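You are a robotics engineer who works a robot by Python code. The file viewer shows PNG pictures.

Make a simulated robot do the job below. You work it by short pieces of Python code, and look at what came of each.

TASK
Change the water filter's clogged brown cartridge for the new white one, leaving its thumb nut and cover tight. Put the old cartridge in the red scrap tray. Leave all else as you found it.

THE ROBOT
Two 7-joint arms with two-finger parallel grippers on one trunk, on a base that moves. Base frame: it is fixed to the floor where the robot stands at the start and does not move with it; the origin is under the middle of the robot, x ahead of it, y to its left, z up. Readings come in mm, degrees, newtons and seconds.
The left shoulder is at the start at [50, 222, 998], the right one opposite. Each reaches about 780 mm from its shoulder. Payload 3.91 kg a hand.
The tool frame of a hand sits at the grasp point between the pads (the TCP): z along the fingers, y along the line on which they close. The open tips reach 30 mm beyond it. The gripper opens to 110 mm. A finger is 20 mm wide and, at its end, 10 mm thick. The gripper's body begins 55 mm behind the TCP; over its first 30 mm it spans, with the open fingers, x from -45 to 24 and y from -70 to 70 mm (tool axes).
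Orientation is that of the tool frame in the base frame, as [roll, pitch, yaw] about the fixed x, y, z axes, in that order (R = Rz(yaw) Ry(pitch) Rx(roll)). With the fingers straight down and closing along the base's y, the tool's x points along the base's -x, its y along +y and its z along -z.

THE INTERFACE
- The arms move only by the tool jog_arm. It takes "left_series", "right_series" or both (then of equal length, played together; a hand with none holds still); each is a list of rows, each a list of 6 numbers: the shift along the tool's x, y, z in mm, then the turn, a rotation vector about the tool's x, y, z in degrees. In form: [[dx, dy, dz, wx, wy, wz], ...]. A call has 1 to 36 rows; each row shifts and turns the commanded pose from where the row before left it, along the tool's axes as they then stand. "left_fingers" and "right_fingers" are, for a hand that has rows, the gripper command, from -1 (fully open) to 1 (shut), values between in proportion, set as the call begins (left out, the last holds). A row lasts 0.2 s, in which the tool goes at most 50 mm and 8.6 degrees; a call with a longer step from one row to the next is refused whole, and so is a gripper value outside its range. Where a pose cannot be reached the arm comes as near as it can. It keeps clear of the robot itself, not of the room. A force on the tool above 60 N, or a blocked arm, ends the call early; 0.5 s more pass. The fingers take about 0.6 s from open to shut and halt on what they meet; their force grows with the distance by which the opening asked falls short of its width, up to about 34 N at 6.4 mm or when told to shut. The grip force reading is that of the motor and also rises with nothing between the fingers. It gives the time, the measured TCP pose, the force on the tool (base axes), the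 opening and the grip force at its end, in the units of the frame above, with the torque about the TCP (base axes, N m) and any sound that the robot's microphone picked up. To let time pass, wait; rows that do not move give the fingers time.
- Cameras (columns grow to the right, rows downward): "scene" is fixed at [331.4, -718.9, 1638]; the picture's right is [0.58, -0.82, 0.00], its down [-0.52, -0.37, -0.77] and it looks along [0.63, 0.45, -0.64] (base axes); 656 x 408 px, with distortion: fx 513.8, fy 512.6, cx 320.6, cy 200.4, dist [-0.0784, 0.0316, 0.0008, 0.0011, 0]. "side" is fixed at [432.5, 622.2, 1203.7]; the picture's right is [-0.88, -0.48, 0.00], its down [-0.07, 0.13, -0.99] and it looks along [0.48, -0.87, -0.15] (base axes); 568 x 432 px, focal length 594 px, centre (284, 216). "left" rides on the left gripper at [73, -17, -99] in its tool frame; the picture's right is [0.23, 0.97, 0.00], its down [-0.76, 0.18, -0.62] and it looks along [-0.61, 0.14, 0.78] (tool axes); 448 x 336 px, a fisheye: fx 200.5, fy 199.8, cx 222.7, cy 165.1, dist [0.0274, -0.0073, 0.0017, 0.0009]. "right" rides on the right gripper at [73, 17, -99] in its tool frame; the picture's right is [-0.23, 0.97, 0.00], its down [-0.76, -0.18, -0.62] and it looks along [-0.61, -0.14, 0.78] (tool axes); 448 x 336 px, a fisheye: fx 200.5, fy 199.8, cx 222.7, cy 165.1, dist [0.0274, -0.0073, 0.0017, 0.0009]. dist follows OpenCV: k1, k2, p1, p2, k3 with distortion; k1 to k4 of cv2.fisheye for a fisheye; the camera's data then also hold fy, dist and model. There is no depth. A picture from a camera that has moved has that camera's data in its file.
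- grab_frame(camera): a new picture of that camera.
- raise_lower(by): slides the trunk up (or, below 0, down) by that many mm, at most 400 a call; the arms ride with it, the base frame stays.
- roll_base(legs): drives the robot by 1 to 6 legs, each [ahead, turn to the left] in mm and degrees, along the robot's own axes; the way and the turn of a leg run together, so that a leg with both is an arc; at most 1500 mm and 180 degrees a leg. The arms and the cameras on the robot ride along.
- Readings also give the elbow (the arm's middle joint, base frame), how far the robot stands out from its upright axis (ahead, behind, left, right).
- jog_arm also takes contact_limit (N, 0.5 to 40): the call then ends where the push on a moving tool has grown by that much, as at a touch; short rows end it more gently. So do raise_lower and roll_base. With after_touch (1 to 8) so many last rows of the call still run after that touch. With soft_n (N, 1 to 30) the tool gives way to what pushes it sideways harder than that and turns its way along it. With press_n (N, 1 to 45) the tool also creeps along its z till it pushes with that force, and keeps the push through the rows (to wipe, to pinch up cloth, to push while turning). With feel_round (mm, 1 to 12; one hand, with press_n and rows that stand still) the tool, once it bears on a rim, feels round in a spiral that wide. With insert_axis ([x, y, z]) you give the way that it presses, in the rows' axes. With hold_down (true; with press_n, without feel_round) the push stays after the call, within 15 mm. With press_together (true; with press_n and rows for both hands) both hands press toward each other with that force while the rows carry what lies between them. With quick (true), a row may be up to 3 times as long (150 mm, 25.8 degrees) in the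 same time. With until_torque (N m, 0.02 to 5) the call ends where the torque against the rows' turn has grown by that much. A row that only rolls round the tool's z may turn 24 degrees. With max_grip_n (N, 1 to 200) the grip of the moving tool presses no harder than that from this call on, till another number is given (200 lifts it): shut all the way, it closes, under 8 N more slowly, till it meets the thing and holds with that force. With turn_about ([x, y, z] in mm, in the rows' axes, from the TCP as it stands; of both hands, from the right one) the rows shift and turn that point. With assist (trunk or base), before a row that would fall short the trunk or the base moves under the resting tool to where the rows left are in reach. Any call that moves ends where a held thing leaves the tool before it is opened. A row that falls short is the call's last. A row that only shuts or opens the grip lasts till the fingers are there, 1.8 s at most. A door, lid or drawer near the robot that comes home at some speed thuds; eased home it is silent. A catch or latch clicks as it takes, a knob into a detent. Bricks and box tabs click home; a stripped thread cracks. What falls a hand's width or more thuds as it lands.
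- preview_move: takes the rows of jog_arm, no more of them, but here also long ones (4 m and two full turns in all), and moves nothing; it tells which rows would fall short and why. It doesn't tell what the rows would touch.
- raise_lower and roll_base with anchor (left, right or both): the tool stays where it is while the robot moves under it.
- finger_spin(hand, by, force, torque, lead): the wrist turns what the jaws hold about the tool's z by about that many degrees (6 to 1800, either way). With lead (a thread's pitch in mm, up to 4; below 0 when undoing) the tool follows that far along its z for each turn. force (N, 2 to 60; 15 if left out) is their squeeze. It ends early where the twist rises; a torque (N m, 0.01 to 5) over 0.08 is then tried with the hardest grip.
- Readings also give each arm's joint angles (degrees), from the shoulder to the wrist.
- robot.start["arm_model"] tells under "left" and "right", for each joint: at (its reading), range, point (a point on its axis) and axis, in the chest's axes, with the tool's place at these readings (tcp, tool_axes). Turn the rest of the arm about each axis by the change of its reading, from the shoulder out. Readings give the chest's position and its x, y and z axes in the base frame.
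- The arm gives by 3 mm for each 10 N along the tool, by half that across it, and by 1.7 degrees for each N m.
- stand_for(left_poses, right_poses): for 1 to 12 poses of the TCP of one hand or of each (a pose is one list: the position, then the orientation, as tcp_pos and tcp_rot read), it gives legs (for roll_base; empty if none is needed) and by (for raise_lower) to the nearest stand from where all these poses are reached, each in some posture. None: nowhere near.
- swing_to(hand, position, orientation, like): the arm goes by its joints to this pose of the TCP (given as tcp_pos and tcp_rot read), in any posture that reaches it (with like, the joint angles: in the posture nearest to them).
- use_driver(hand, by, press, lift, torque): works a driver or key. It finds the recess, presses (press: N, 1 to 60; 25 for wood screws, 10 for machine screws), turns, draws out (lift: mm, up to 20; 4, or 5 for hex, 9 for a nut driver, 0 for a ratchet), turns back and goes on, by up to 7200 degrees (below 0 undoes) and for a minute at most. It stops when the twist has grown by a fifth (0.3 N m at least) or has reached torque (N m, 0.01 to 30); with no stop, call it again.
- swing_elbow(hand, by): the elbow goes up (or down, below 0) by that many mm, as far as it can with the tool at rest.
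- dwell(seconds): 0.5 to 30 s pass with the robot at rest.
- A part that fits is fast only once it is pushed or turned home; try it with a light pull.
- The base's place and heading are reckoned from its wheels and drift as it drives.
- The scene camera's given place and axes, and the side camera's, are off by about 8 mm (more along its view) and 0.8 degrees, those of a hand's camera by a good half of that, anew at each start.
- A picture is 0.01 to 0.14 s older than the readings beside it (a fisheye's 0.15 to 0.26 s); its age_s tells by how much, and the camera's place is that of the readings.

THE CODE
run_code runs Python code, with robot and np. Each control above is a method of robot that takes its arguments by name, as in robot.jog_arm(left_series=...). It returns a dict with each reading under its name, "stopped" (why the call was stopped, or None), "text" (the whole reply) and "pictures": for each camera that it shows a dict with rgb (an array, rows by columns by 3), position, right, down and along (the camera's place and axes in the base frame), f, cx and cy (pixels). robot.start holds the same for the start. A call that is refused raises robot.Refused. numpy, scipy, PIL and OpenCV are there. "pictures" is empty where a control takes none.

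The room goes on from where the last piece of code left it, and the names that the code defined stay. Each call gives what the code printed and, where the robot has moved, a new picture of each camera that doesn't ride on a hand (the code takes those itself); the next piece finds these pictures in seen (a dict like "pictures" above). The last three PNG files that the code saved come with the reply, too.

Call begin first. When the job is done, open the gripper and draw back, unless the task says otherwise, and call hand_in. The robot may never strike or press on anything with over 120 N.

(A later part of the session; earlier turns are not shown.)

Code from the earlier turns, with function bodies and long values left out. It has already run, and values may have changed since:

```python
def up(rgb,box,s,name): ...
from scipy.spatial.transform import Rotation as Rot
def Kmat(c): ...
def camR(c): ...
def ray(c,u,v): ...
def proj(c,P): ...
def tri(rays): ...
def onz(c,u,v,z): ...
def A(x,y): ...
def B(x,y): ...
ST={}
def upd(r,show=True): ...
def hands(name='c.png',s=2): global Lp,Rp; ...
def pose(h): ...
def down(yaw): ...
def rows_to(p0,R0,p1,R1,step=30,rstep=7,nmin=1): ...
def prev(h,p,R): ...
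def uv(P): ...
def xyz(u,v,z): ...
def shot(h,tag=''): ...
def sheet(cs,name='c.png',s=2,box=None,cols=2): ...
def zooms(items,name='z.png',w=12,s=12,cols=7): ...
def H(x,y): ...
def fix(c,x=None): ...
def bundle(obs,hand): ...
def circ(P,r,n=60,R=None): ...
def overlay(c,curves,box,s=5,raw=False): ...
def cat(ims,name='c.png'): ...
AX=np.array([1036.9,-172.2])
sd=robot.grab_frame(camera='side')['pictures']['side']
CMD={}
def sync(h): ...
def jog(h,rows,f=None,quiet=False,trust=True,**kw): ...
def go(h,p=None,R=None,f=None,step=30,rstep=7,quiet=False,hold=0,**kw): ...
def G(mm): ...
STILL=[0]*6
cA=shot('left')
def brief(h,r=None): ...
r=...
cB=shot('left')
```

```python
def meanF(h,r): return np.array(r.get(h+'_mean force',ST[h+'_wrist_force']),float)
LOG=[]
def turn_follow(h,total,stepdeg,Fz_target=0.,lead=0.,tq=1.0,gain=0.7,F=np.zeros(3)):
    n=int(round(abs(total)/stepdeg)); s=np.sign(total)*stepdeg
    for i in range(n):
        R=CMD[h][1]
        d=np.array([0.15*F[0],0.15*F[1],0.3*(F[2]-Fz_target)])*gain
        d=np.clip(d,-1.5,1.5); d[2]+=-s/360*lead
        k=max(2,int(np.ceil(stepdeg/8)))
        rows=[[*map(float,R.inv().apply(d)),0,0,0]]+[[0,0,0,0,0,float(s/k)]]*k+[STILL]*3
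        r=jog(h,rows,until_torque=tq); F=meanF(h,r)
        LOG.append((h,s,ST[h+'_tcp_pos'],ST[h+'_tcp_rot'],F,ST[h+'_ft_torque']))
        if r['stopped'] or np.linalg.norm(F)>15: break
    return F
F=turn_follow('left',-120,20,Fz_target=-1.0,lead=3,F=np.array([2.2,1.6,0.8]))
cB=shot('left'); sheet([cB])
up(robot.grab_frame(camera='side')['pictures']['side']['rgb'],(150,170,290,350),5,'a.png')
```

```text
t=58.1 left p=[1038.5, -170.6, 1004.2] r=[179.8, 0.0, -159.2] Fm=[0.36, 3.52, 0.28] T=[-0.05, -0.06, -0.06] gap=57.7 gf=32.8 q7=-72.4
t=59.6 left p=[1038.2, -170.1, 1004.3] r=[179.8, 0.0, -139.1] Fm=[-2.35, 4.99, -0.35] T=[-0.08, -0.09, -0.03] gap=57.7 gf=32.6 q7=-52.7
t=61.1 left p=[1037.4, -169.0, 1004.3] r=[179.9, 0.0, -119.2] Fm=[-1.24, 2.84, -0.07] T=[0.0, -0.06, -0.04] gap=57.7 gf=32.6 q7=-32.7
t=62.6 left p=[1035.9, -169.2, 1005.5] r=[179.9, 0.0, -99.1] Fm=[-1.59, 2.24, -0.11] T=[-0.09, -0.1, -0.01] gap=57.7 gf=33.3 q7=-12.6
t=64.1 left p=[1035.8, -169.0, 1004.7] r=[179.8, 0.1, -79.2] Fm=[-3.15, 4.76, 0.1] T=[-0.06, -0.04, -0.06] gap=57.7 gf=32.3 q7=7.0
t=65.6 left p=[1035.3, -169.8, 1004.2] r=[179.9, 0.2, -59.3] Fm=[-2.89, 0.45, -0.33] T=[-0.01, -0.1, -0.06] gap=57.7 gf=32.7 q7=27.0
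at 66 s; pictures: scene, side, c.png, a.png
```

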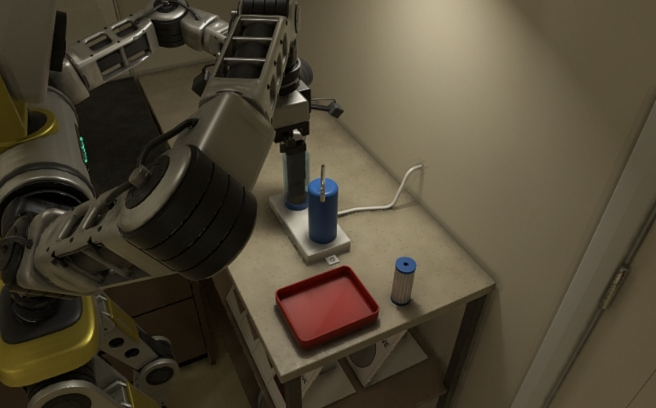

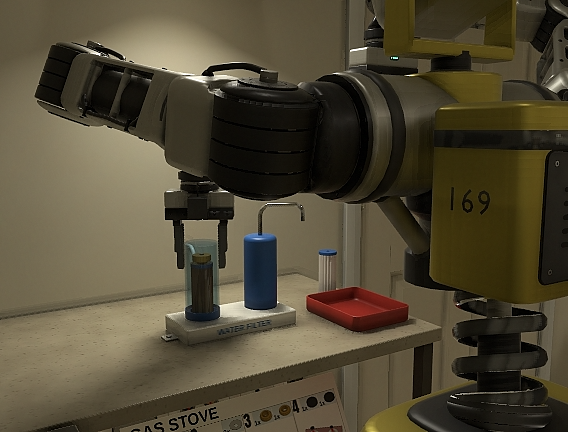

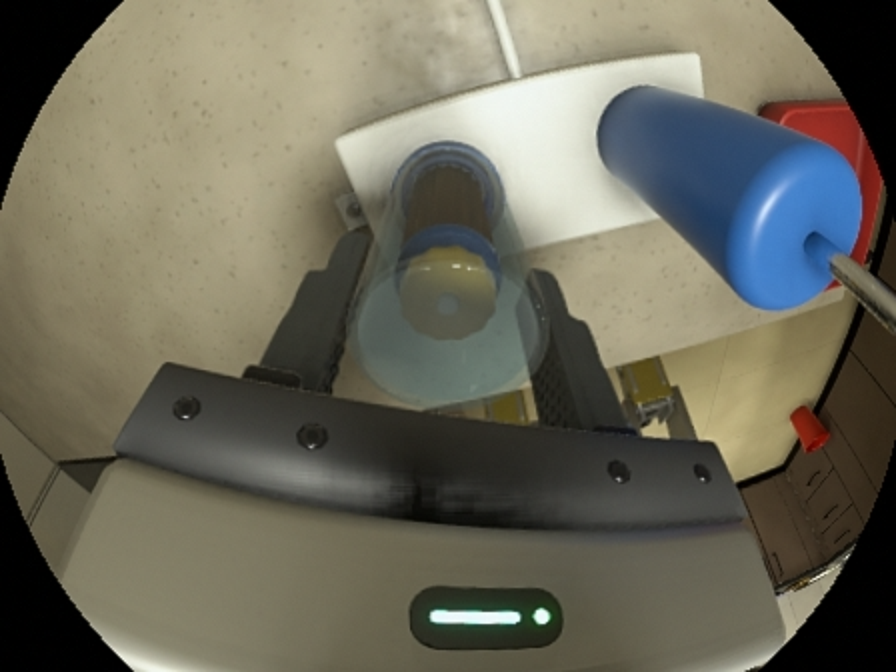

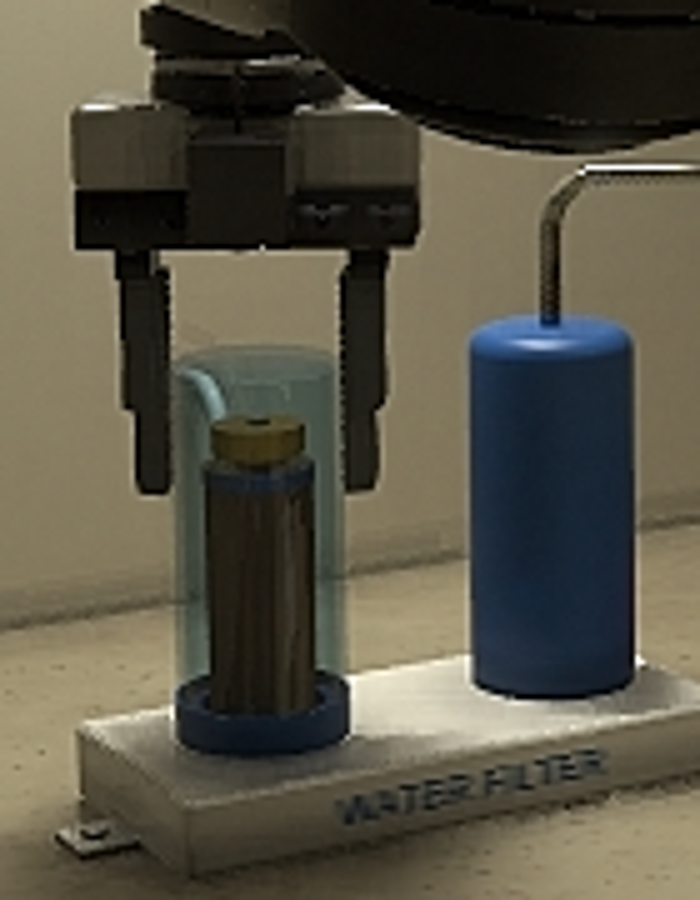

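```python
F=turn_follow('left',-120,20,Fz_target=-2.0,lead=3,F=F)
for i in range(2):
    r=jog('left',[[0,0,-0.75,0,0,0]]+[STILL]*3)
    if meanF('left',r)[2]<-4: break
cB=shot('left'); sheet([cB])
up(robot.grab_frame(camera='side')['pictures']['side']['rgb'],(150,170,290,350),5,'a.png')
```

```text
t=67.6 left p=[1034.8, -170.2, 1004.4] r=[180.0, 0.1, -39.2] Fm=[-4.54, -0.57, -0.81] T=[0.01, -0.1, -0.07] gap=57.7 gf=33.1 q7=46.8
t=69.1 left p=[1034.4, -170.8, 1004.9] r=[179.9, 0.2, -19.3] Fm=[-2.58, -2.29, -2.87] T=[0.04, -0.08, -0.02] gap=57.7 gf=33.3 q7=66.3
t=70.6 left p=[1035.3, -170.4, 1006.5] r=[179.9, 0.0, 0.6] Fm=[-4.26, -0.6, -2.4] T=[-0.05, -0.09, -0.05] gap=57.7 gf=32.9 q7=85.9
t=72.1 left p=[1033.7, -173.1, 1005.3] r=[179.9, 0.2, 20.8] Fm=[-2.28, -3.19, -3.15] T=[0.03, -0.11, -0.07] gap=57.7 gf=33.5 q7=105.6
t=73.6 left p=[1034.6, -173.0, 1005.5] r=[180.0, 0.1, 40.7] Fm=[-2.25, -2.44, -4.1] T=[-0.04, -0.11, -0.06] gap=57.7 gf=32.9 q7=125.0
t=75.1 left p=[1035.1, -173.4, 1005.6] r=[179.9, 0.1, 61.1] Fm=[0.48, -3.9, -2.7] T=[0.1, 0.0, -0.01] gap=57.7 gf=33.1 q7=144.7
t=76.0 left p=[1035.1, -173.4, 1005.6] r=[179.9, 0.1, 61.1] Fm=[0.24, -4.02, -4.56] T=[0.02, -0.03, 0.01] gap=57.7 gf=32.7 q7=144.7
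at 77 s; pictures: scene, side, c.png, a.png
```

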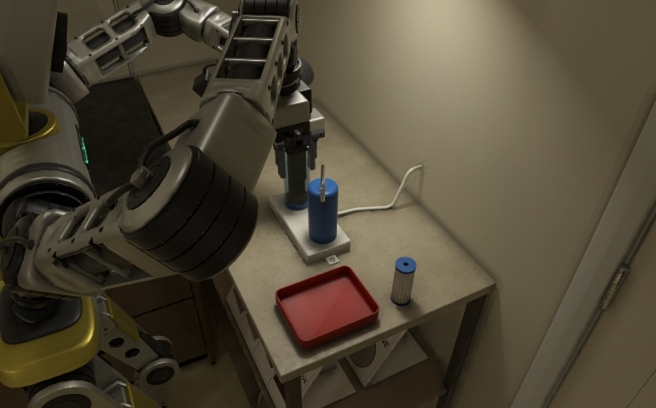

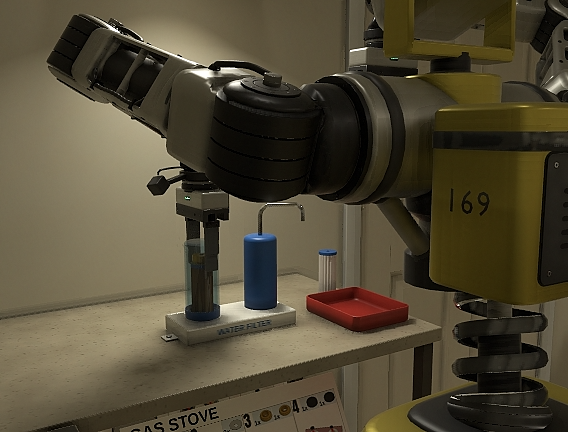

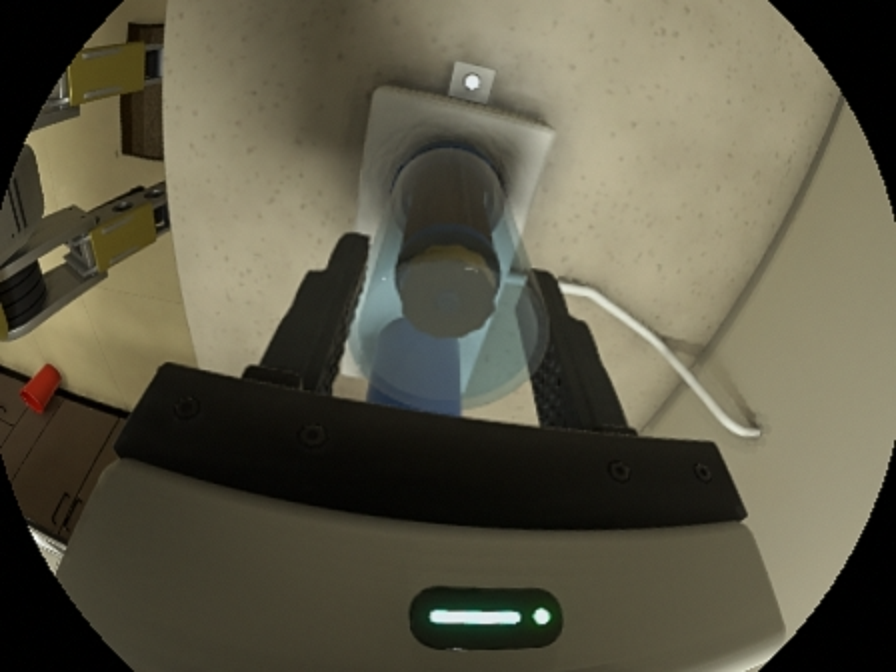

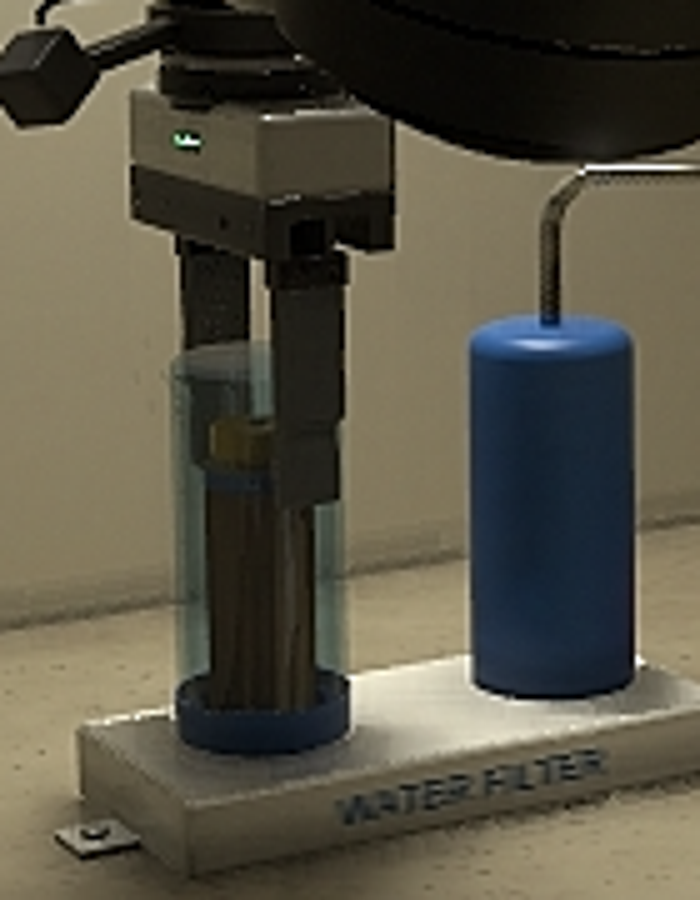

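```python
AX=np.array([1036.5,-171.6])
def roll(h,deg,f=None,per=20,**kw):
    n=int(np.ceil(abs(deg)/per)); return jog(h,[[0,0,0,0,0,deg/n]]*n,f,**kw)
jog('left',[[0,0,1.3,0,0,0]]+[STILL]*2)
jog('left',[STILL]*3,f=G(76))
go('left',[*AX,1005.5],down(61),quiet=True)
roll('left',290)
go('left',[*AX,1005.5],down(131),hold=2)
jog('left',[STILL]*6,f=1,max_grip_n=10)
r=jog('left',[STILL]*3,f=1,max_grip_n=200)
F=meanF('left',r)
tot=270
for i in range(14):
    F=turn_follow('left',-20,20,Fz_target=-3.5,lead=3,F=F); tot+=20
    if ST['left_tcp_pos'][2]>1005.5+(tot-270)/360*3+2.0: print('free?',tot); break
cB=shot('left'); sheet([cB])
up(robot.grab_frame(camera='side')['pictures']['side']['rgb'],(150,170,290,350),5,'a.png')
```

```text
t=77.2 left p=[1035.1, -173.4, 1005.6] r=[179.9, 0.1, 61.1] Fm=[-0.62, -4.25, -2.63] T=[0.05, 0.0, -0.01] gap=57.7 gf=33.4 q7=144.6
t=78.6 left p=[1034.5, -172.8, 1005.6] r=[179.9, 0.1, 61.1] Fm=[0.18, -0.25, 0.05] T=[0.01, -0.02, -0.01] gap=75.6 gf=0.1 q7=144.7
t=82.8 left p=[1035.9, -173.3, 1005.1] r=[179.9, -0.4, 131.1] F=[0.1, 0.3, 0.1] T=[0.02, 0.01, 0.02] gap=75.6 gf=0.1 q7=-141.8
t=83.5 left p=[1036.1, -173.5, 1005.2] r=[179.9, -0.3, 131.2] Fm=[-0.3, 0.04, -0.06] T=[-0.02, 0.02, 0.03] gap=75.6 gf=0.1 q7=-141.7
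t=86.3 left p=[1036.0, -173.6, 1005.2] r=[179.9, -0.3, 131.2] Fm=[-0.13, -0.15, 0.09] T=[0.01, -0.01, 0.01] gap=57.1 gf=8.7 q7=-141.7
t=87.0 left p=[1036.0, -173.6, 1005.2] r=[179.9, -0.3, 131.2] Fm=[-0.5, -0.08, 0.27] T=[-0.03, -0.02, 0.0] gap=56.6 gf=33.0 q7=-141.7
t=88.5 left p=[1036.3, -173.2, 1005.4] r=[179.9, -0.1, 151.0] Fm=[1.73, -2.15, -0.37] T=[0.04, 0.02, -0.03] gap=56.6 gf=33.9 q7=-122.0
t=90.0 left p=[1035.9, -171.7, 1005.7] r=[179.8, -0.2, 171.2] Fm=[-1.28, 0.11, -0.78] T=[-0.03, -0.04, 0.05] gap=56.6 gf=33.4 q7=-102.0
t=91.5 left p=[1035.9, -171.3, 1005.9] r=[179.8, -0.2, -168.8] Fm=[-1.91, 2.72, -2.92] T=[-0.02, -0.09, -0.07] gap=56.6 gf=33.7 q7=-82.1
t=93.0 left p=[1038.1, -170.5, 1006.7] r=[179.9, -0.1, -148.9] Fm=[-2.53, 2.98, -3.69] T=[-0.06, -0.06, -0.06] gap=56.6 gf=32.7 q7=-62.4
t=94.5 left p=[1037.8, -170.1, 1006.8] r=[179.9, -0.1, -128.7] Fm=[-2.58, 3.35, -3.79] T=[-0.21, 0.11, -0.07] gap=56.6 gf=33.8 q7=-42.1
t=96.0 left p=[1036.7, -171.3, 1006.1] r=[179.9, -0.2, -109.0] Fm=[-0.91, 1.57, -4.21] T=[-0.18, 0.19, 0.04] gap=56.6 gf=33.0 q7=-22.3
t=97.5 left p=[1036.2, -171.2, 1006.3] r=[179.9, -0.2, -89.0] Fm=[-3.41, 2.75, -3.91] T=[-0.09, -0.02, -0.08] gap=56.6 gf=33.3 q7=-2.5
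t=99.0 left p=[1035.2, -169.2, 1006.7] r=[179.9, -0.2, -69.0] Fm=[-3.54, -0.72, -4.77] T=[0.01, -0.06, -0.02] gap=56.6 gf=33.1 q7=17.3
t=100.5 left p=[1034.7, -169.5, 1006.9] r=[179.9, -0.2, -49.1] Fm=[-1.76, -0.33, -3.63] T=[0.0, 0.0, 0.05] gap=56.6 gf=33.2 q7=37.3
t=102.0 left p=[1035.0, -171.3, 1007.6] r=[179.9, -0.2, -28.7] Fm=[-1.55, 0.23, -1.97] T=[0.02, 0.02, 0.04] gap=56.6 gf=32.9 q7=57.4
t=103.5 left p=[1034.9, -171.7, 1007.7] r=[179.8, -0.1, -8.7] Fm=[-3.49, 0.49, -2.92] T=[-0.05, -0.02, -0.04] gap=56.6 gf=32.9 q7=76.8
t=105.0 left p=[1034.6, -172.4, 1007.6] r=[179.9, 0.0, 11.4] Fm=[-2.77, -1.58, -3.27] T=[-0.01, -0.05, -0.04] gap=56.6 gf=32.4 q7=96.6
t=106.5 left p=[1034.8, -172.8, 1007.8] r=[179.9, -0.1, 31.2] Fm=[-1.33, -3.64, -5.97] T=[0.01, -0.02, -0.06] gap=56.6 gf=33.4 q7=116.1
t=108.0 left p=[1035.3, -172.0, 1008.2] r=[179.9, -0.2, 51.3] Fm=[1.26, -2.43, -3.24] T=[0.03, 0.01, -0.01] gap=56.6 gf=32.7 q7=135.5
at 109 s; pictures: scene, side, c.png, a.png
```

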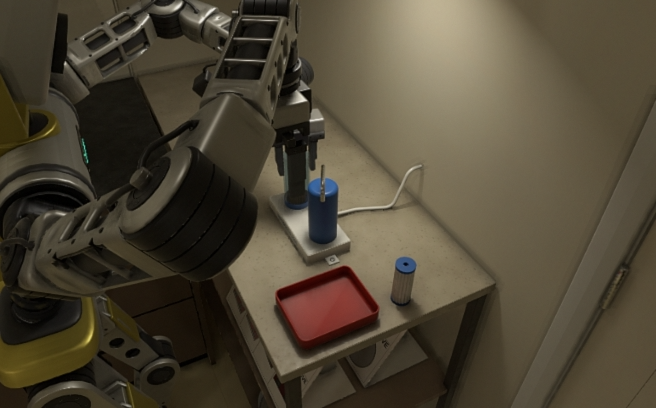

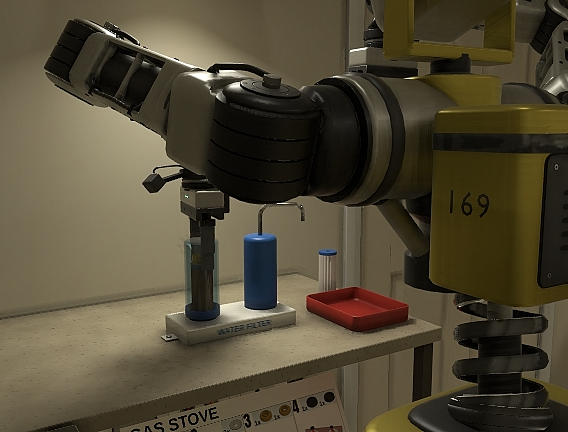

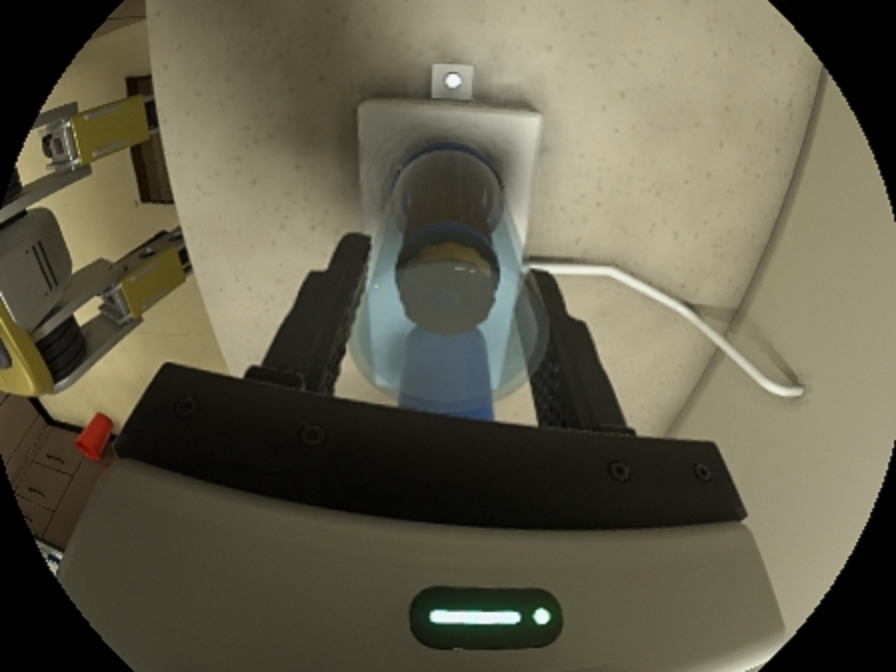

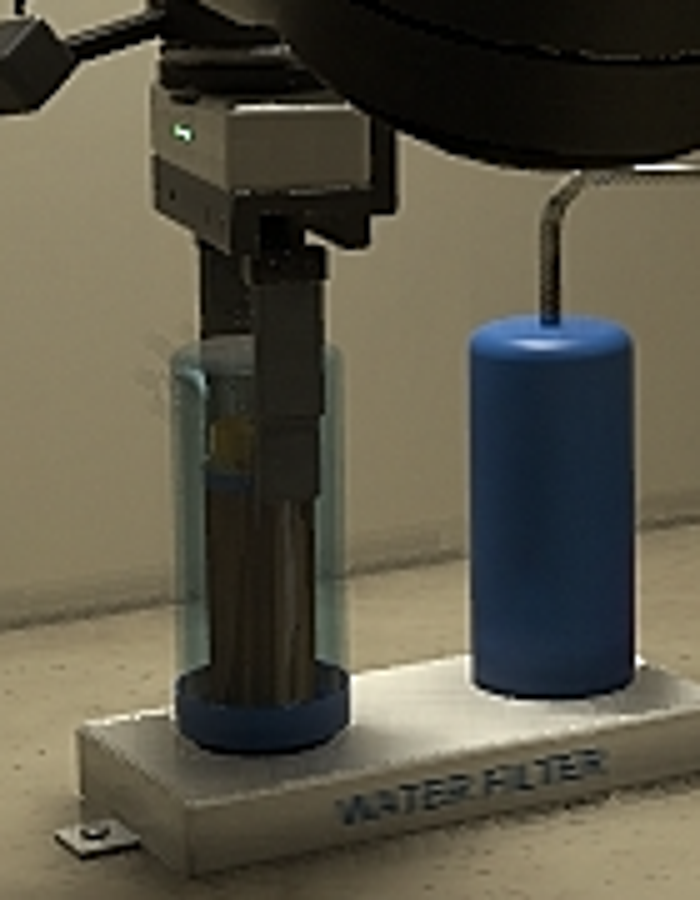

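```python
jog('left',[[0,0,1.0,0,0,0]]+[STILL]*2,quiet=True)
jog('left',[STILL]*3,f=G(76),quiet=True)
go('left',[*AX,1006],down(51),quiet=True)
roll('left',280,quiet=True)
go('left',[*AX,1006],down(131),hold=2)
go('left',[*AX,1006],down(131),hold=2)
jog('left',[STILL]*6,f=1,max_grip_n=10,quiet=True)
r=jog('left',[STILL]*3,f=1,max_grip_n=200)
F=meanF('left',r); z0=ST['left_tcp_pos'][2]; t0=tot
for i in range(14):
    F=turn_follow('left',-20,20,Fz_target=-4,lead=3,F=F); tot+=20
    if ST['left_tcp_pos'][2]>z0+(tot-t0)/360*3+2.0: print('free?',tot); break
cB=shot('left'); sheet([cB])
up(robot.grab_frame(camera='side')['pictures']['side']['rgb'],(150,170,290,350),5,'a.png')
```

```text
t=115.0 left p=[1039.4, -171.1, 1006.9] r=[-180.0, 0.0, 131.2] Fm=[0.27, -0.49, 0.38] T=[0.02, -0.02, -0.01] gap=75.9 gf=0.0 q7=-141.9
t=115.7 left p=[1037.5, -172.1, 1004.9] r=[-180.0, 0.0, 131.2] Fm=[-0.16, 0.0, -0.11] T=[0.0, 0.02, 0.03] gap=75.9 gf=0.2 q7=-141.7
t=119.2 left p=[1035.8, -172.5, 1005.4] r=[-179.9, 0.0, 131.1] Fm=[-1.84, -1.64, -0.2] T=[0.03, -0.06, 0.0] gap=57.5 gf=33.2 q7=-141.6
t=121.2 left p=[1035.8, -172.4, 1005.5] r=[-179.9, 0.0, 151.2] Fm=[-0.42, 0.42, -0.57] T=[-0.03, 0.0, 0.04] gap=57.5 gf=33.1 q7=-121.7
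t=122.7 left p=[1035.9, -172.2, 1005.7] r=[-179.9, 0.0, 171.0] Fm=[-1.42, 0.64, -6.11] T=[-0.04, -0.03, 0.04] gap=57.5 gf=33.5 q7=-101.8
t=124.2 left p=[1035.9, -172.1, 1005.9] r=[-179.8, -0.1, -169.1] Fm=[0.65, 2.51, -5.84] T=[-0.02, 0.03, 0.0] gap=57.5 gf=33.3 q7=-81.8
t=125.7 left p=[1036.3, -171.8, 1006.2] r=[-179.9, 0.0, -148.9] Fm=[0.83, 3.0, -3.94] T=[0.02, 0.02, -0.02] gap=57.5 gf=33.3 q7=-61.8
t=127.2 left p=[1036.3, -171.6, 1006.4] r=[-179.9, 0.1, -128.8] Fm=[-1.79, 0.59, -5.82] T=[-0.02, -0.05, 0.01] gap=57.5 gf=33.4 q7=-41.8
t=128.7 left p=[1036.1, -171.6, 1006.6] r=[-179.9, 0.0, -109.0] Fm=[-0.76, 1.02, -3.38] T=[-0.02, -0.02, 0.04] gap=57.5 gf=33.1 q7=-22.0
t=130.2 left p=[1035.9, -171.6, 1006.7] r=[-179.9, 0.0, -88.8] Fm=[0.76, 2.68, -3.98] T=[-0.02, 0.0, -0.06] gap=57.5 gf=33.0 q7=-2.1
t=131.7 left p=[1035.7, -170.7, 1005.7] r=[-179.8, 0.0, -68.8] Fm=[-1.13, 0.72, -3.74] T=[-0.04, 0.07, 0.03] gap=57.5 gf=33.4 q7=17.7
t=133.2 left p=[1035.6, -170.8, 1005.9] r=[-179.9, 0.0, -48.9] Fm=[-1.62, 0.31, -3.49] T=[0.0, -0.03, 0.04] gap=57.5 gf=33.8 q7=37.4
t=134.7 left p=[1035.5, -170.9, 1006.0] r=[-179.8, 0.0, -29.0] Fm=[-2.84, -0.68, -4.03] T=[-0.03, -0.05, -0.02] gap=57.5 gf=33.1 q7=56.9
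t=136.2 left p=[1035.4, -171.0, 1006.2] r=[-179.9, 0.0, -8.8] Fm=[-0.23, -1.66, -3.62] T=[0.01, -0.02, 0.01] gap=57.5 gf=33.1 q7=76.7
t=137.7 left p=[1034.5, -171.8, 1008.3] r=[-179.9, 0.1, 11.1] Fm=[-0.97, -0.09, -5.77] T=[0.05, -0.01, 0.01] gap=57.5 gf=33.3 q7=96.5
t=139.2 left p=[1034.6, -172.0, 1008.4] r=[-179.9, 0.0, 31.1] Fm=[-1.27, -0.23, -5.75] T=[-0.01, -0.01, 0.04] gap=57.5 gf=32.9 q7=115.9
t=140.7 left p=[1034.7, -172.1, 1008.6] r=[-179.9, -0.1, 51.3] Fm=[0.33, -2.58, -5.4] T=[0.02, -0.01, -0.03] gap=57.5 gf=33.4 q7=135.5
at 141 s; pictures: scene, side, c.png, a.png
```

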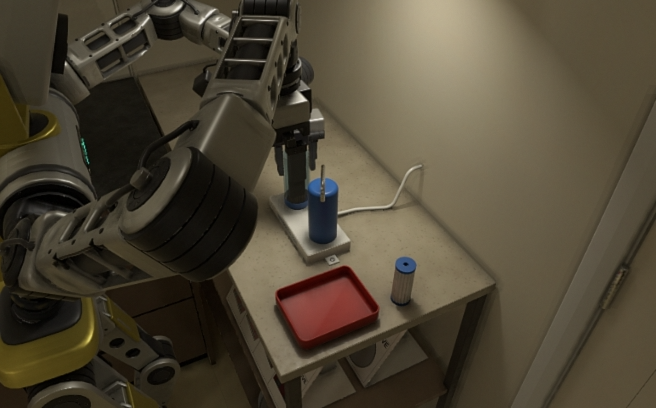

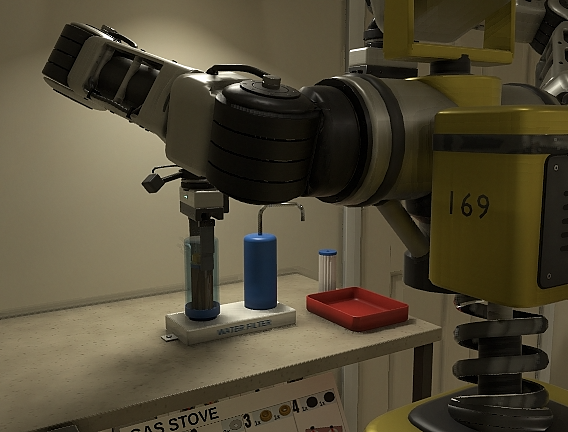

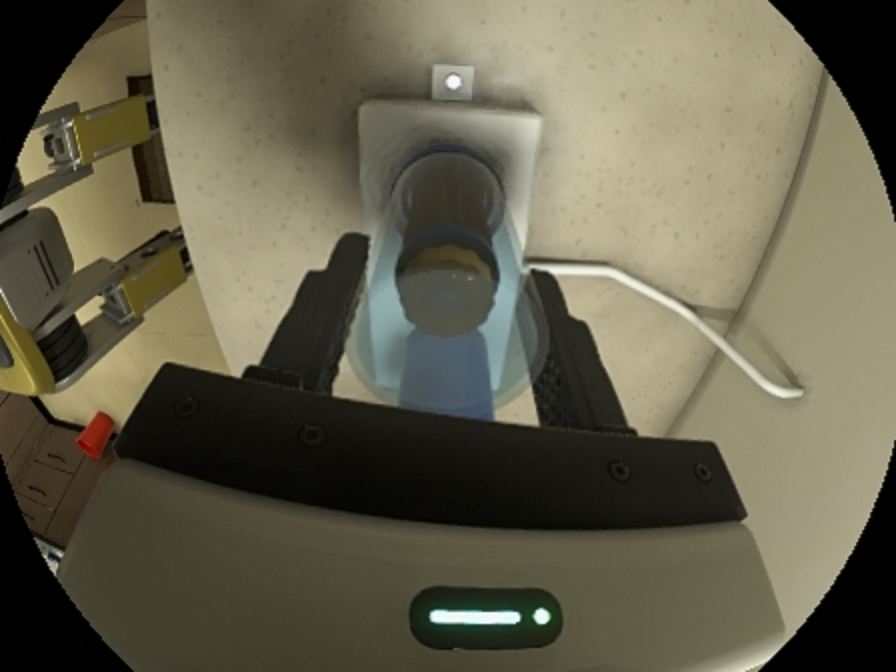

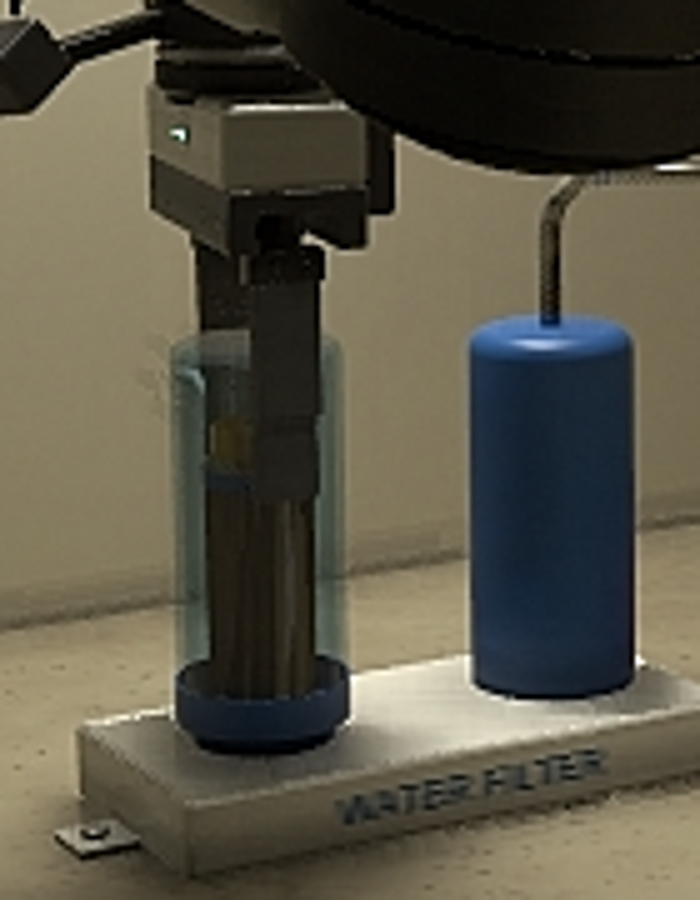

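```python
import inspect
def jog(h,rows,f=None,quiet=False,**kw):
    a={h+'_series':rows}
    if f is not None: a[h+'_fingers']=f
    pl=np.array(ST[h+'_tcp_pos'])
    r=upd(robot.jog_arm(**a,**kw),False)
    p,R,n=CMD[h]
    for w in rows:
        p=p+R.apply(w[:3]); R=R*Rot.from_rotvec(w[3:],degrees=True)
    pm,Rm=pose(h)
    special=any(k in kw for k in('press_n','soft_n','turn_about','assist'))
    if r.get('stopped') or special: CMD[h]=[pm,Rm,1]
    else:
        F=np.linalg.norm(meanF(h,r))
        if np.linalg.norm(pm-p)>4+0.35*F: print('!! off command by',pm-p); 
        if F<2.5 and np.linalg.norm(ST[h+'_ft_torque'])<0.15 and (np.linalg.norm(pm-pl)>0.6 or n==1):
            g=max(1/(n+1),0.08); p=p+g*(pm-p); R=R*Rot.from_rotvec(g*(R.inv()*Rm).as_rotvec()); n+=1
        CMD[h]=[p,R,n]
    if not quiet or r.get('stopped'): brief(h,r)
    return r
print(np.mean([l[2] for l in LOG],axis=0), CMD['left'][0])
AX=np.array([1036.0,-171.5])
jog('left',[[0,0,1.5,0,0,0]]+[STILL]*2,quiet=True)
jog('left',[STILL]*3,f=G(76),quiet=True)
go('left',[*AX,1008],down(51),quiet=True)
roll('left',280,quiet=True)
go('left',[*AX,1008],down(131),hold=2)
jog('left',[STILL]*6,f=1,max_grip_n=10,quiet=True)
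r=jog('left',[STILL]*3,f=1,max_grip_n=200)
F=meanF('left',r); z0=ST['left_tcp_pos'][2]; t0=tot
for i in range(14):
    F=turn_follow('left',-20,20,Fz_target=-4,lead=3,F=F); tot+=20
    if i>2 and F[2]>-1.8: print('free?',tot); break
cB=shot('left'); sheet([cB])
up(robot.grab_frame(camera='side')['pictures']['side']['rgb'],(150,170,290,350),5,'a.png')
```

```text
[1035.7 -171.2 1006.2] [1035.1 -171.1 1007.8]
t=148.2 left p=[1034.8, -172.2, 1008.8] r=[179.9, 0.1, 131.0] Fm=[0.35, -0.45, -0.22] T=[0.01, -0.06, -0.02] gap=75.6 gf=0.1 q7=-141.5
t=151.7 left p=[1035.0, -172.0, 1008.8] r=[179.9, 0.1, 131.0] Fm=[0.05, 0.4, -0.15] T=[-0.01, -0.01, -0.01] gap=56.7 gf=33.4 q7=-141.5
t=153.8 left p=[1035.0, -172.1, 1008.9] r=[179.8, 0.1, 151.2] Fm=[-0.64, 0.04, -0.2] T=[-0.04, 0.01, 0.07] gap=56.7 gf=33.4 q7=-121.4
t=155.3 left p=[1035.0, -172.1, 1009.1] r=[179.9, 0.1, 171.1] Fm=[-1.63, 0.67, -5.44] T=[-0.03, -0.03, 0.07] gap=56.7 gf=33.6 q7=-101.6
t=156.8 left p=[1035.0, -172.2, 1009.3] r=[179.9, 0.0, -168.9] Fm=[-2.23, 0.74, -6.37] T=[0.01, -0.03, 0.04] gap=56.7 gf=32.6 q7=-81.7
t=158.3 left p=[1036.0, -171.2, 1009.5] r=[179.9, 0.1, -149.2] Fm=[-1.29, 0.62, -3.23] T=[0.01, -0.02, 0.04] gap=56.7 gf=33.2 q7=-62.0
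t=159.8 left p=[1036.1, -171.2, 1009.6] r=[179.9, 0.1, -128.7] Fm=[-1.49, 0.17, -2.56] T=[-0.03, -0.02, 0.0] gap=56.7 gf=33.3 q7=-41.8
t=161.3 left p=[1036.1, -171.3, 1009.8] r=[179.8, 0.1, -109.1] Fm=[-0.12, 0.83, -2.86] T=[-0.02, -0.03, 0.0] gap=56.7 gf=33.9 q7=-22.2
t=162.8 left p=[1036.1, -171.3, 1010.0] r=[179.9, 0.2, -88.9] Fm=[0.67, 2.14, -5.64] T=[0.0, -0.02, 0.04] gap=56.7 gf=33.4 q7=-2.1
t=164.3 left p=[1035.3, -170.9, 1010.8] r=[179.9, 0.0, -68.8] Fm=[1.07, -2.19, -5.18] T=[0.01, -0.01, -0.04] gap=56.7 gf=33.2 q7=17.8
t=165.8 left p=[1035.3, -170.9, 1011.0] r=[180.0, 0.1, -48.8] Fm=[-0.32, 0.34, -2.61] T=[-0.04, -0.04, 0.04] gap=56.7 gf=33.6 q7=37.2
t=167.3 left p=[1035.3, -170.9, 1011.2] r=[179.9, 0.2, -28.8] Fm=[1.03, -2.08, -2.5] T=[0.01, -0.01, -0.01] gap=56.7 gf=34.0 q7=57.2
t=168.8 left p=[1035.4, -170.9, 1011.3] r=[179.8, 0.2, -8.8] Fm=[-1.05, 0.19, -5.34] T=[-0.04, -0.05, 0.02] gap=56.7 gf=33.5 q7=76.8
t=170.3 left p=[1035.7, -172.4, 1009.9] r=[179.9, 0.0, 11.2] Fm=[-0.08, -1.38, -8.75] T=[-0.02, 0.03, 0.03] gap=56.7 gf=32.7 q7=96.6
t=171.8 left p=[1035.5, -171.1, 1011.6] r=[179.9, 0.2, 31.3] Fm=[0.03, -0.31, -1.21] T=[-0.04, 0.01, 0.03] gap=56.7 gf=33.3 q7=115.8
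free? 1090
at 172 s; pictures: scene, side, c.png, a.png
```

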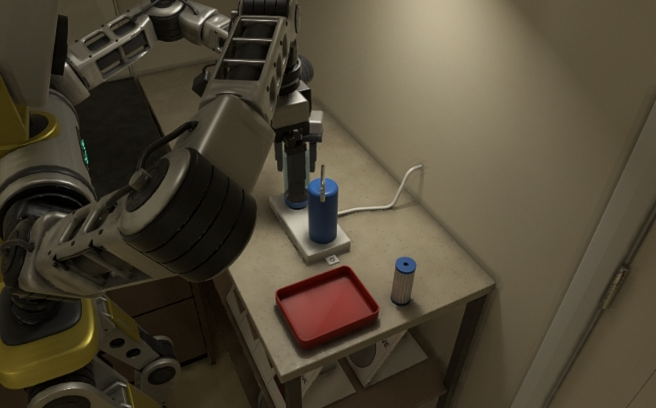

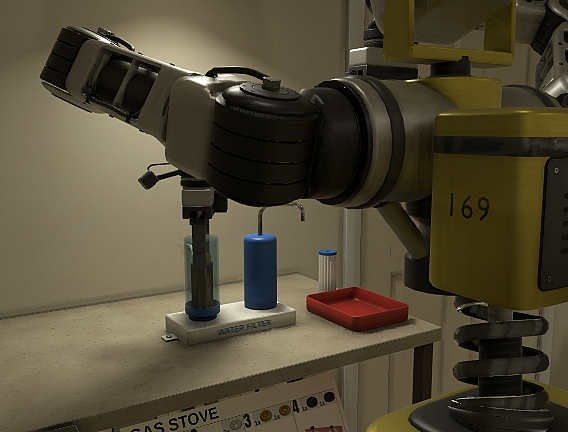

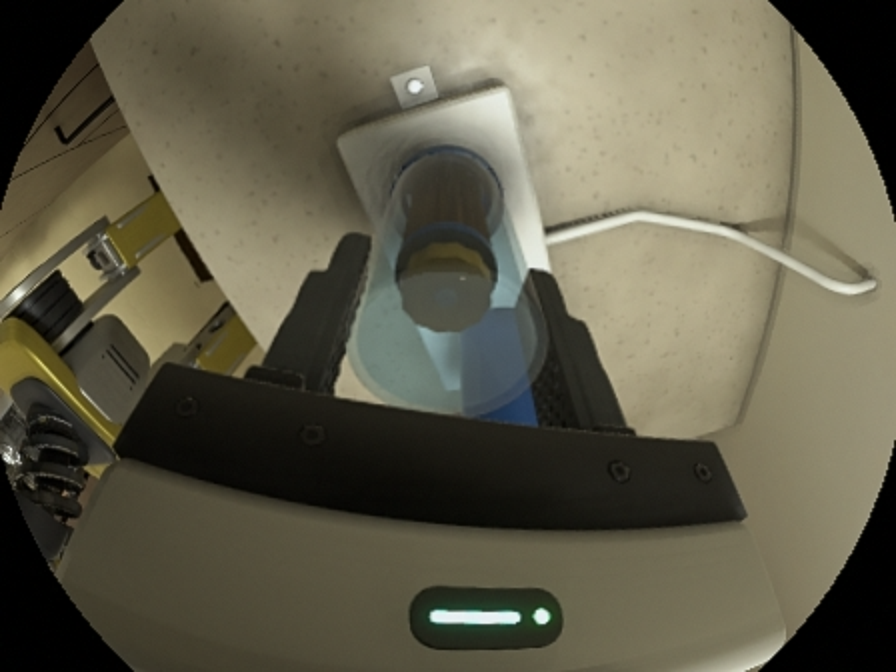

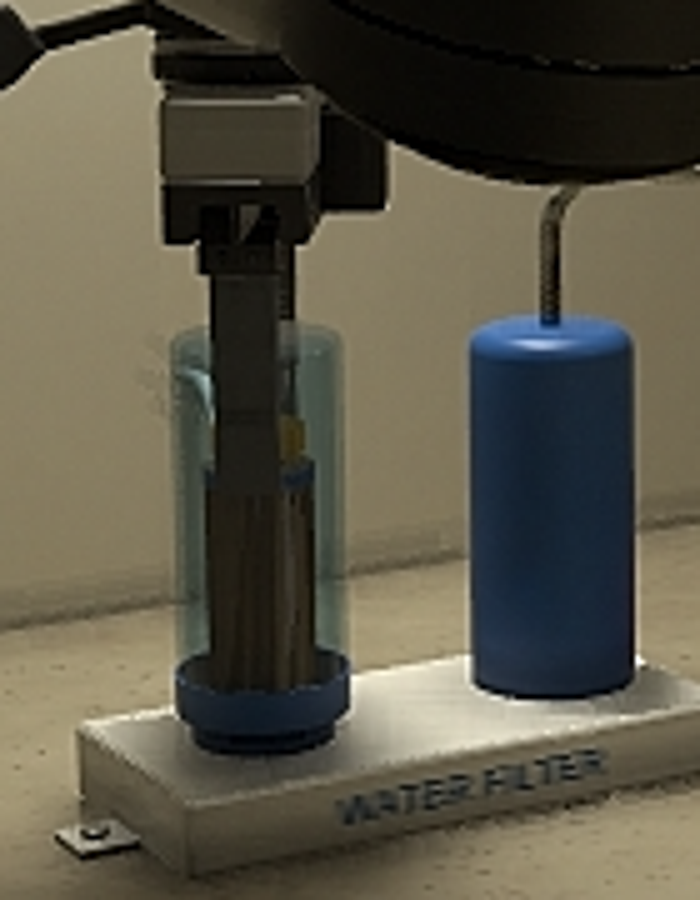

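```python
COVER_FREE=(CMD['left'][0].copy(),CMD['left'][1]); print(COVER_FREE[0],COVER_FREE[1].as_euler('xyz',degrees=True))
cCoverFree=cB
r=go('left',[1035.6,-171.3,1030],down(31),step=3,contact_limit=5,hold=3)
if not r['stopped']:
    r=go('left',[1035.6,-171.3,1140],down(31),step=5,contact_limit=5,hold=3)
cB=shot('left'); sheet([cB])
up(robot.grab_frame(camera='side')['pictures']['side']['rgb'],(150,170,290,350),5,'a.png')
```

```text
[1035.3 -171.5 1010.6] [180.   0.  31.]
t=175.1 left p=[1036.7, -171.6, 1029.3] r=[179.9, 0.1, 31.2] Fm=[0.07, -0.09, -0.91] T=[0.0, -0.02, 0.0] gap=56.7 gf=33.1 q7=115.3
t=180.5 left p=[1035.8, -171.1, 1142.2] r=[179.9, 0.1, 31.2] Fm=[0.05, -0.2, -0.66] T=[0.0, 0.03, 0.0] gap=56.7 gf=32.9 q7=111.7
at 181 s; pictures: scene, side, c.png, a.png
```

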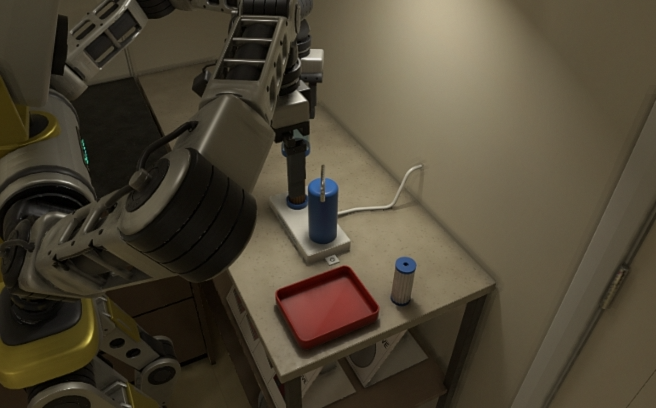

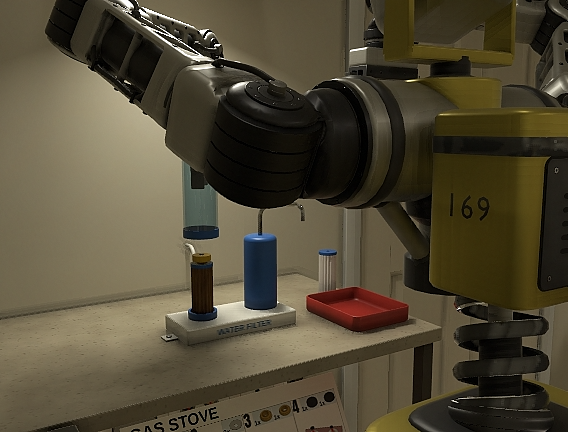

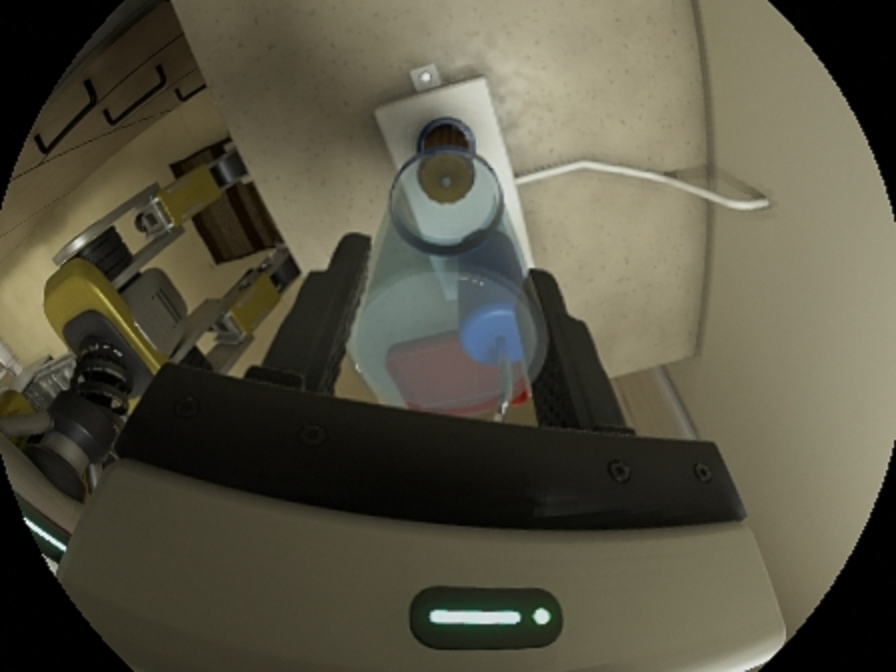

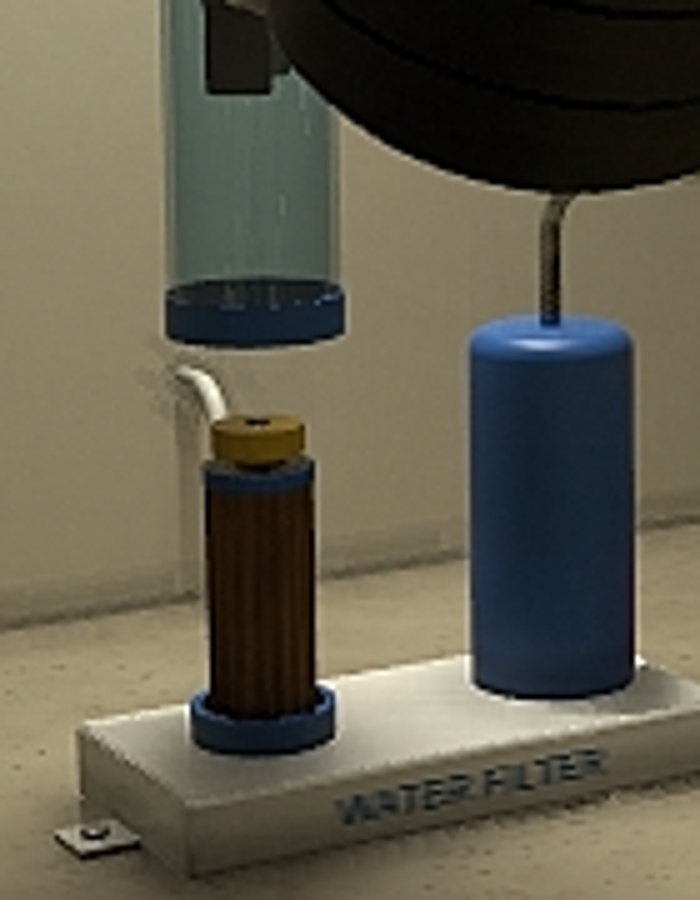

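```python
PARK=np.array([1080,-15.])
go('left',[*PARK,1140],down(31),step=20)
go('left',[*PARK,995],down(31),step=20,hold=2)
r=go('left',[*PARK,962],down(31),step=2,contact_limit=3,hold=3)
cB=shot('left'); brief('left'); sheet([cB])
```

```text
t=183.3 left p=[1080.5, -13.5, 1141.5] r=[179.9, 0.1, 31.1] F=[-0.8, 0.4, -0.1] T=[0.01, -0.02, 0.03] gap=56.7 gf=33.0 q7=102.9
t=185.4 left p=[1080.7, -16.0, 996.4] r=[179.9, 0.1, 31.2] Fm=[0.3, -0.82, -0.91] T=[0.01, 0.0, -0.02] gap=56.7 gf=33.5 q7=106.5
t=188.8 left p=[1080.3, -15.1, 973.2] r=[179.9, 0.1, 31.2] F=[0.8, 0.3, -0.2] T=[0.02, 0.04, 0.02] gap=56.7 gf=33.0 q7=107.0 | stopped in row 15 (left hand): the force on the tool changed by as much as was asked; the commanded pose now lies on the row's line, as far along as the tool got
t=189.3 left p=[1080.3, -15.1, 973.2] r=[179.9, 0.1, 31.2] F=[-0.2, -0.1, 0.4] T=[0.0, 0.0, -0.03] gap=56.7 gf=33.6 q7=107.0
at 189 s; pictures: scene, side, c.png
```

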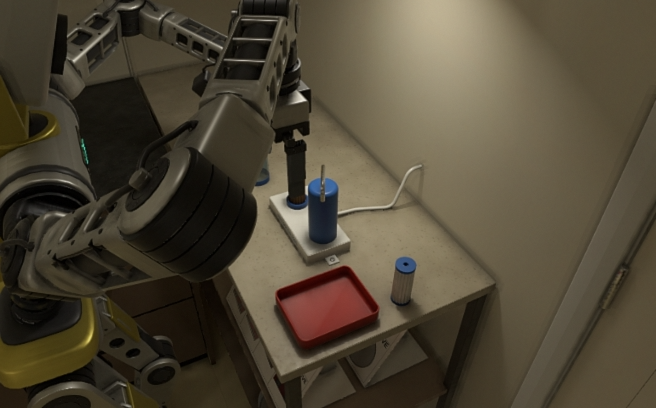

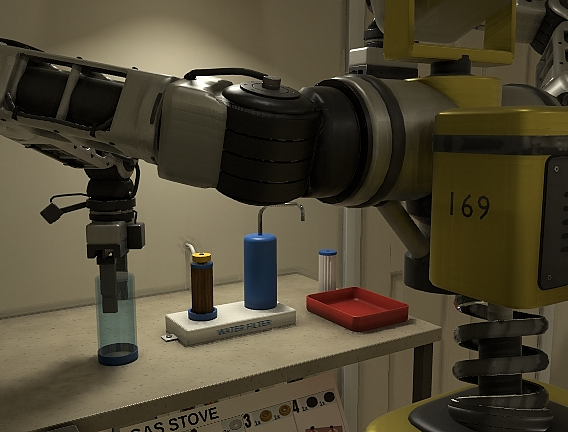

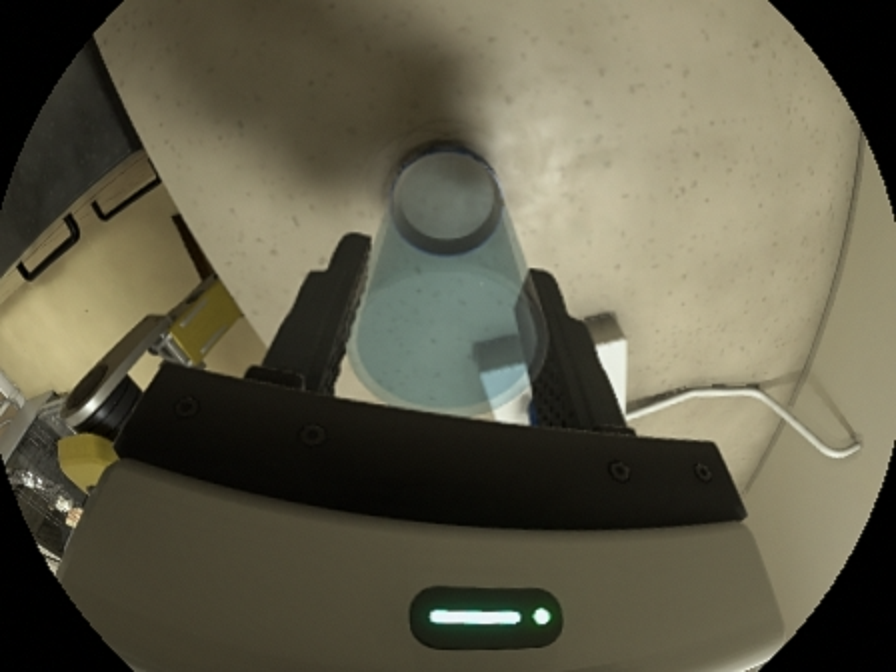

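```python
jog('left',[STILL]*4,f=G(80))
cPark=shot('left')
go('left',[*PARK,1060],down(31),step=15)
go('left',[1060,-90,1070],down(91),quiet=True)
go('left',[*AX,1070],down(131),f=G(50),quiet=True)
go('left',[*AX,1050],down(131),hold=2,quiet=True)
cA=shot('left')
go('left',[*AX,1034],down(131),hold=2)
cB=shot('left'); 
cur=[circ([*AX,997.5],15.5),circ([*AX,997.5],3),circ([*AX,982],19)]
cat([overlay(c,cur,(170,70,280,180),7) for c in(cA,cB)])
up(robot.grab_frame(camera='side')['pictures']['side']['rgb'],(170,220,240,330),9,'a.png')
```

```text
t=190.4 left p=[1081.4, -15.3, 972.5] r=[179.9, 0.1, 31.2] Fm=[0.06, 0.02, -0.08] T=[-0.02, 0.01, 0.02] gap=79.6 gf=0.1 q7=106.8
t=192.6 left p=[1081.1, -14.7, 1059.2] r=[179.9, 0.1, 31.2] F=[0.3, -0.5, 0.0] T=[-0.01, 0.0, 0.02] gap=79.6 gf=0.2 q7=105.3
!! off command by [14.7 46.1  0.1]
!! off command by [15.8 45.4 18.3]
!! off command by [16.3 44.5 33.4]
t=197.6 left p=[1052.3, -127.0, 1067.4] r=[-179.5, -0.3, 107.4] F=[0.1, 0.9, 0.2] T=[0.0, -0.02, 0.0] gap=49.6 gf=0.0 q7=173.3 | left hand out of reach, approached as far as the arm can: row 1 (row 1: joint 3, 7 at its end (1 is at the shoulder); short by 18.0 mm and 4.0 degrees)
at 198 s; pictures: scene, side, c.png, a.png
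```

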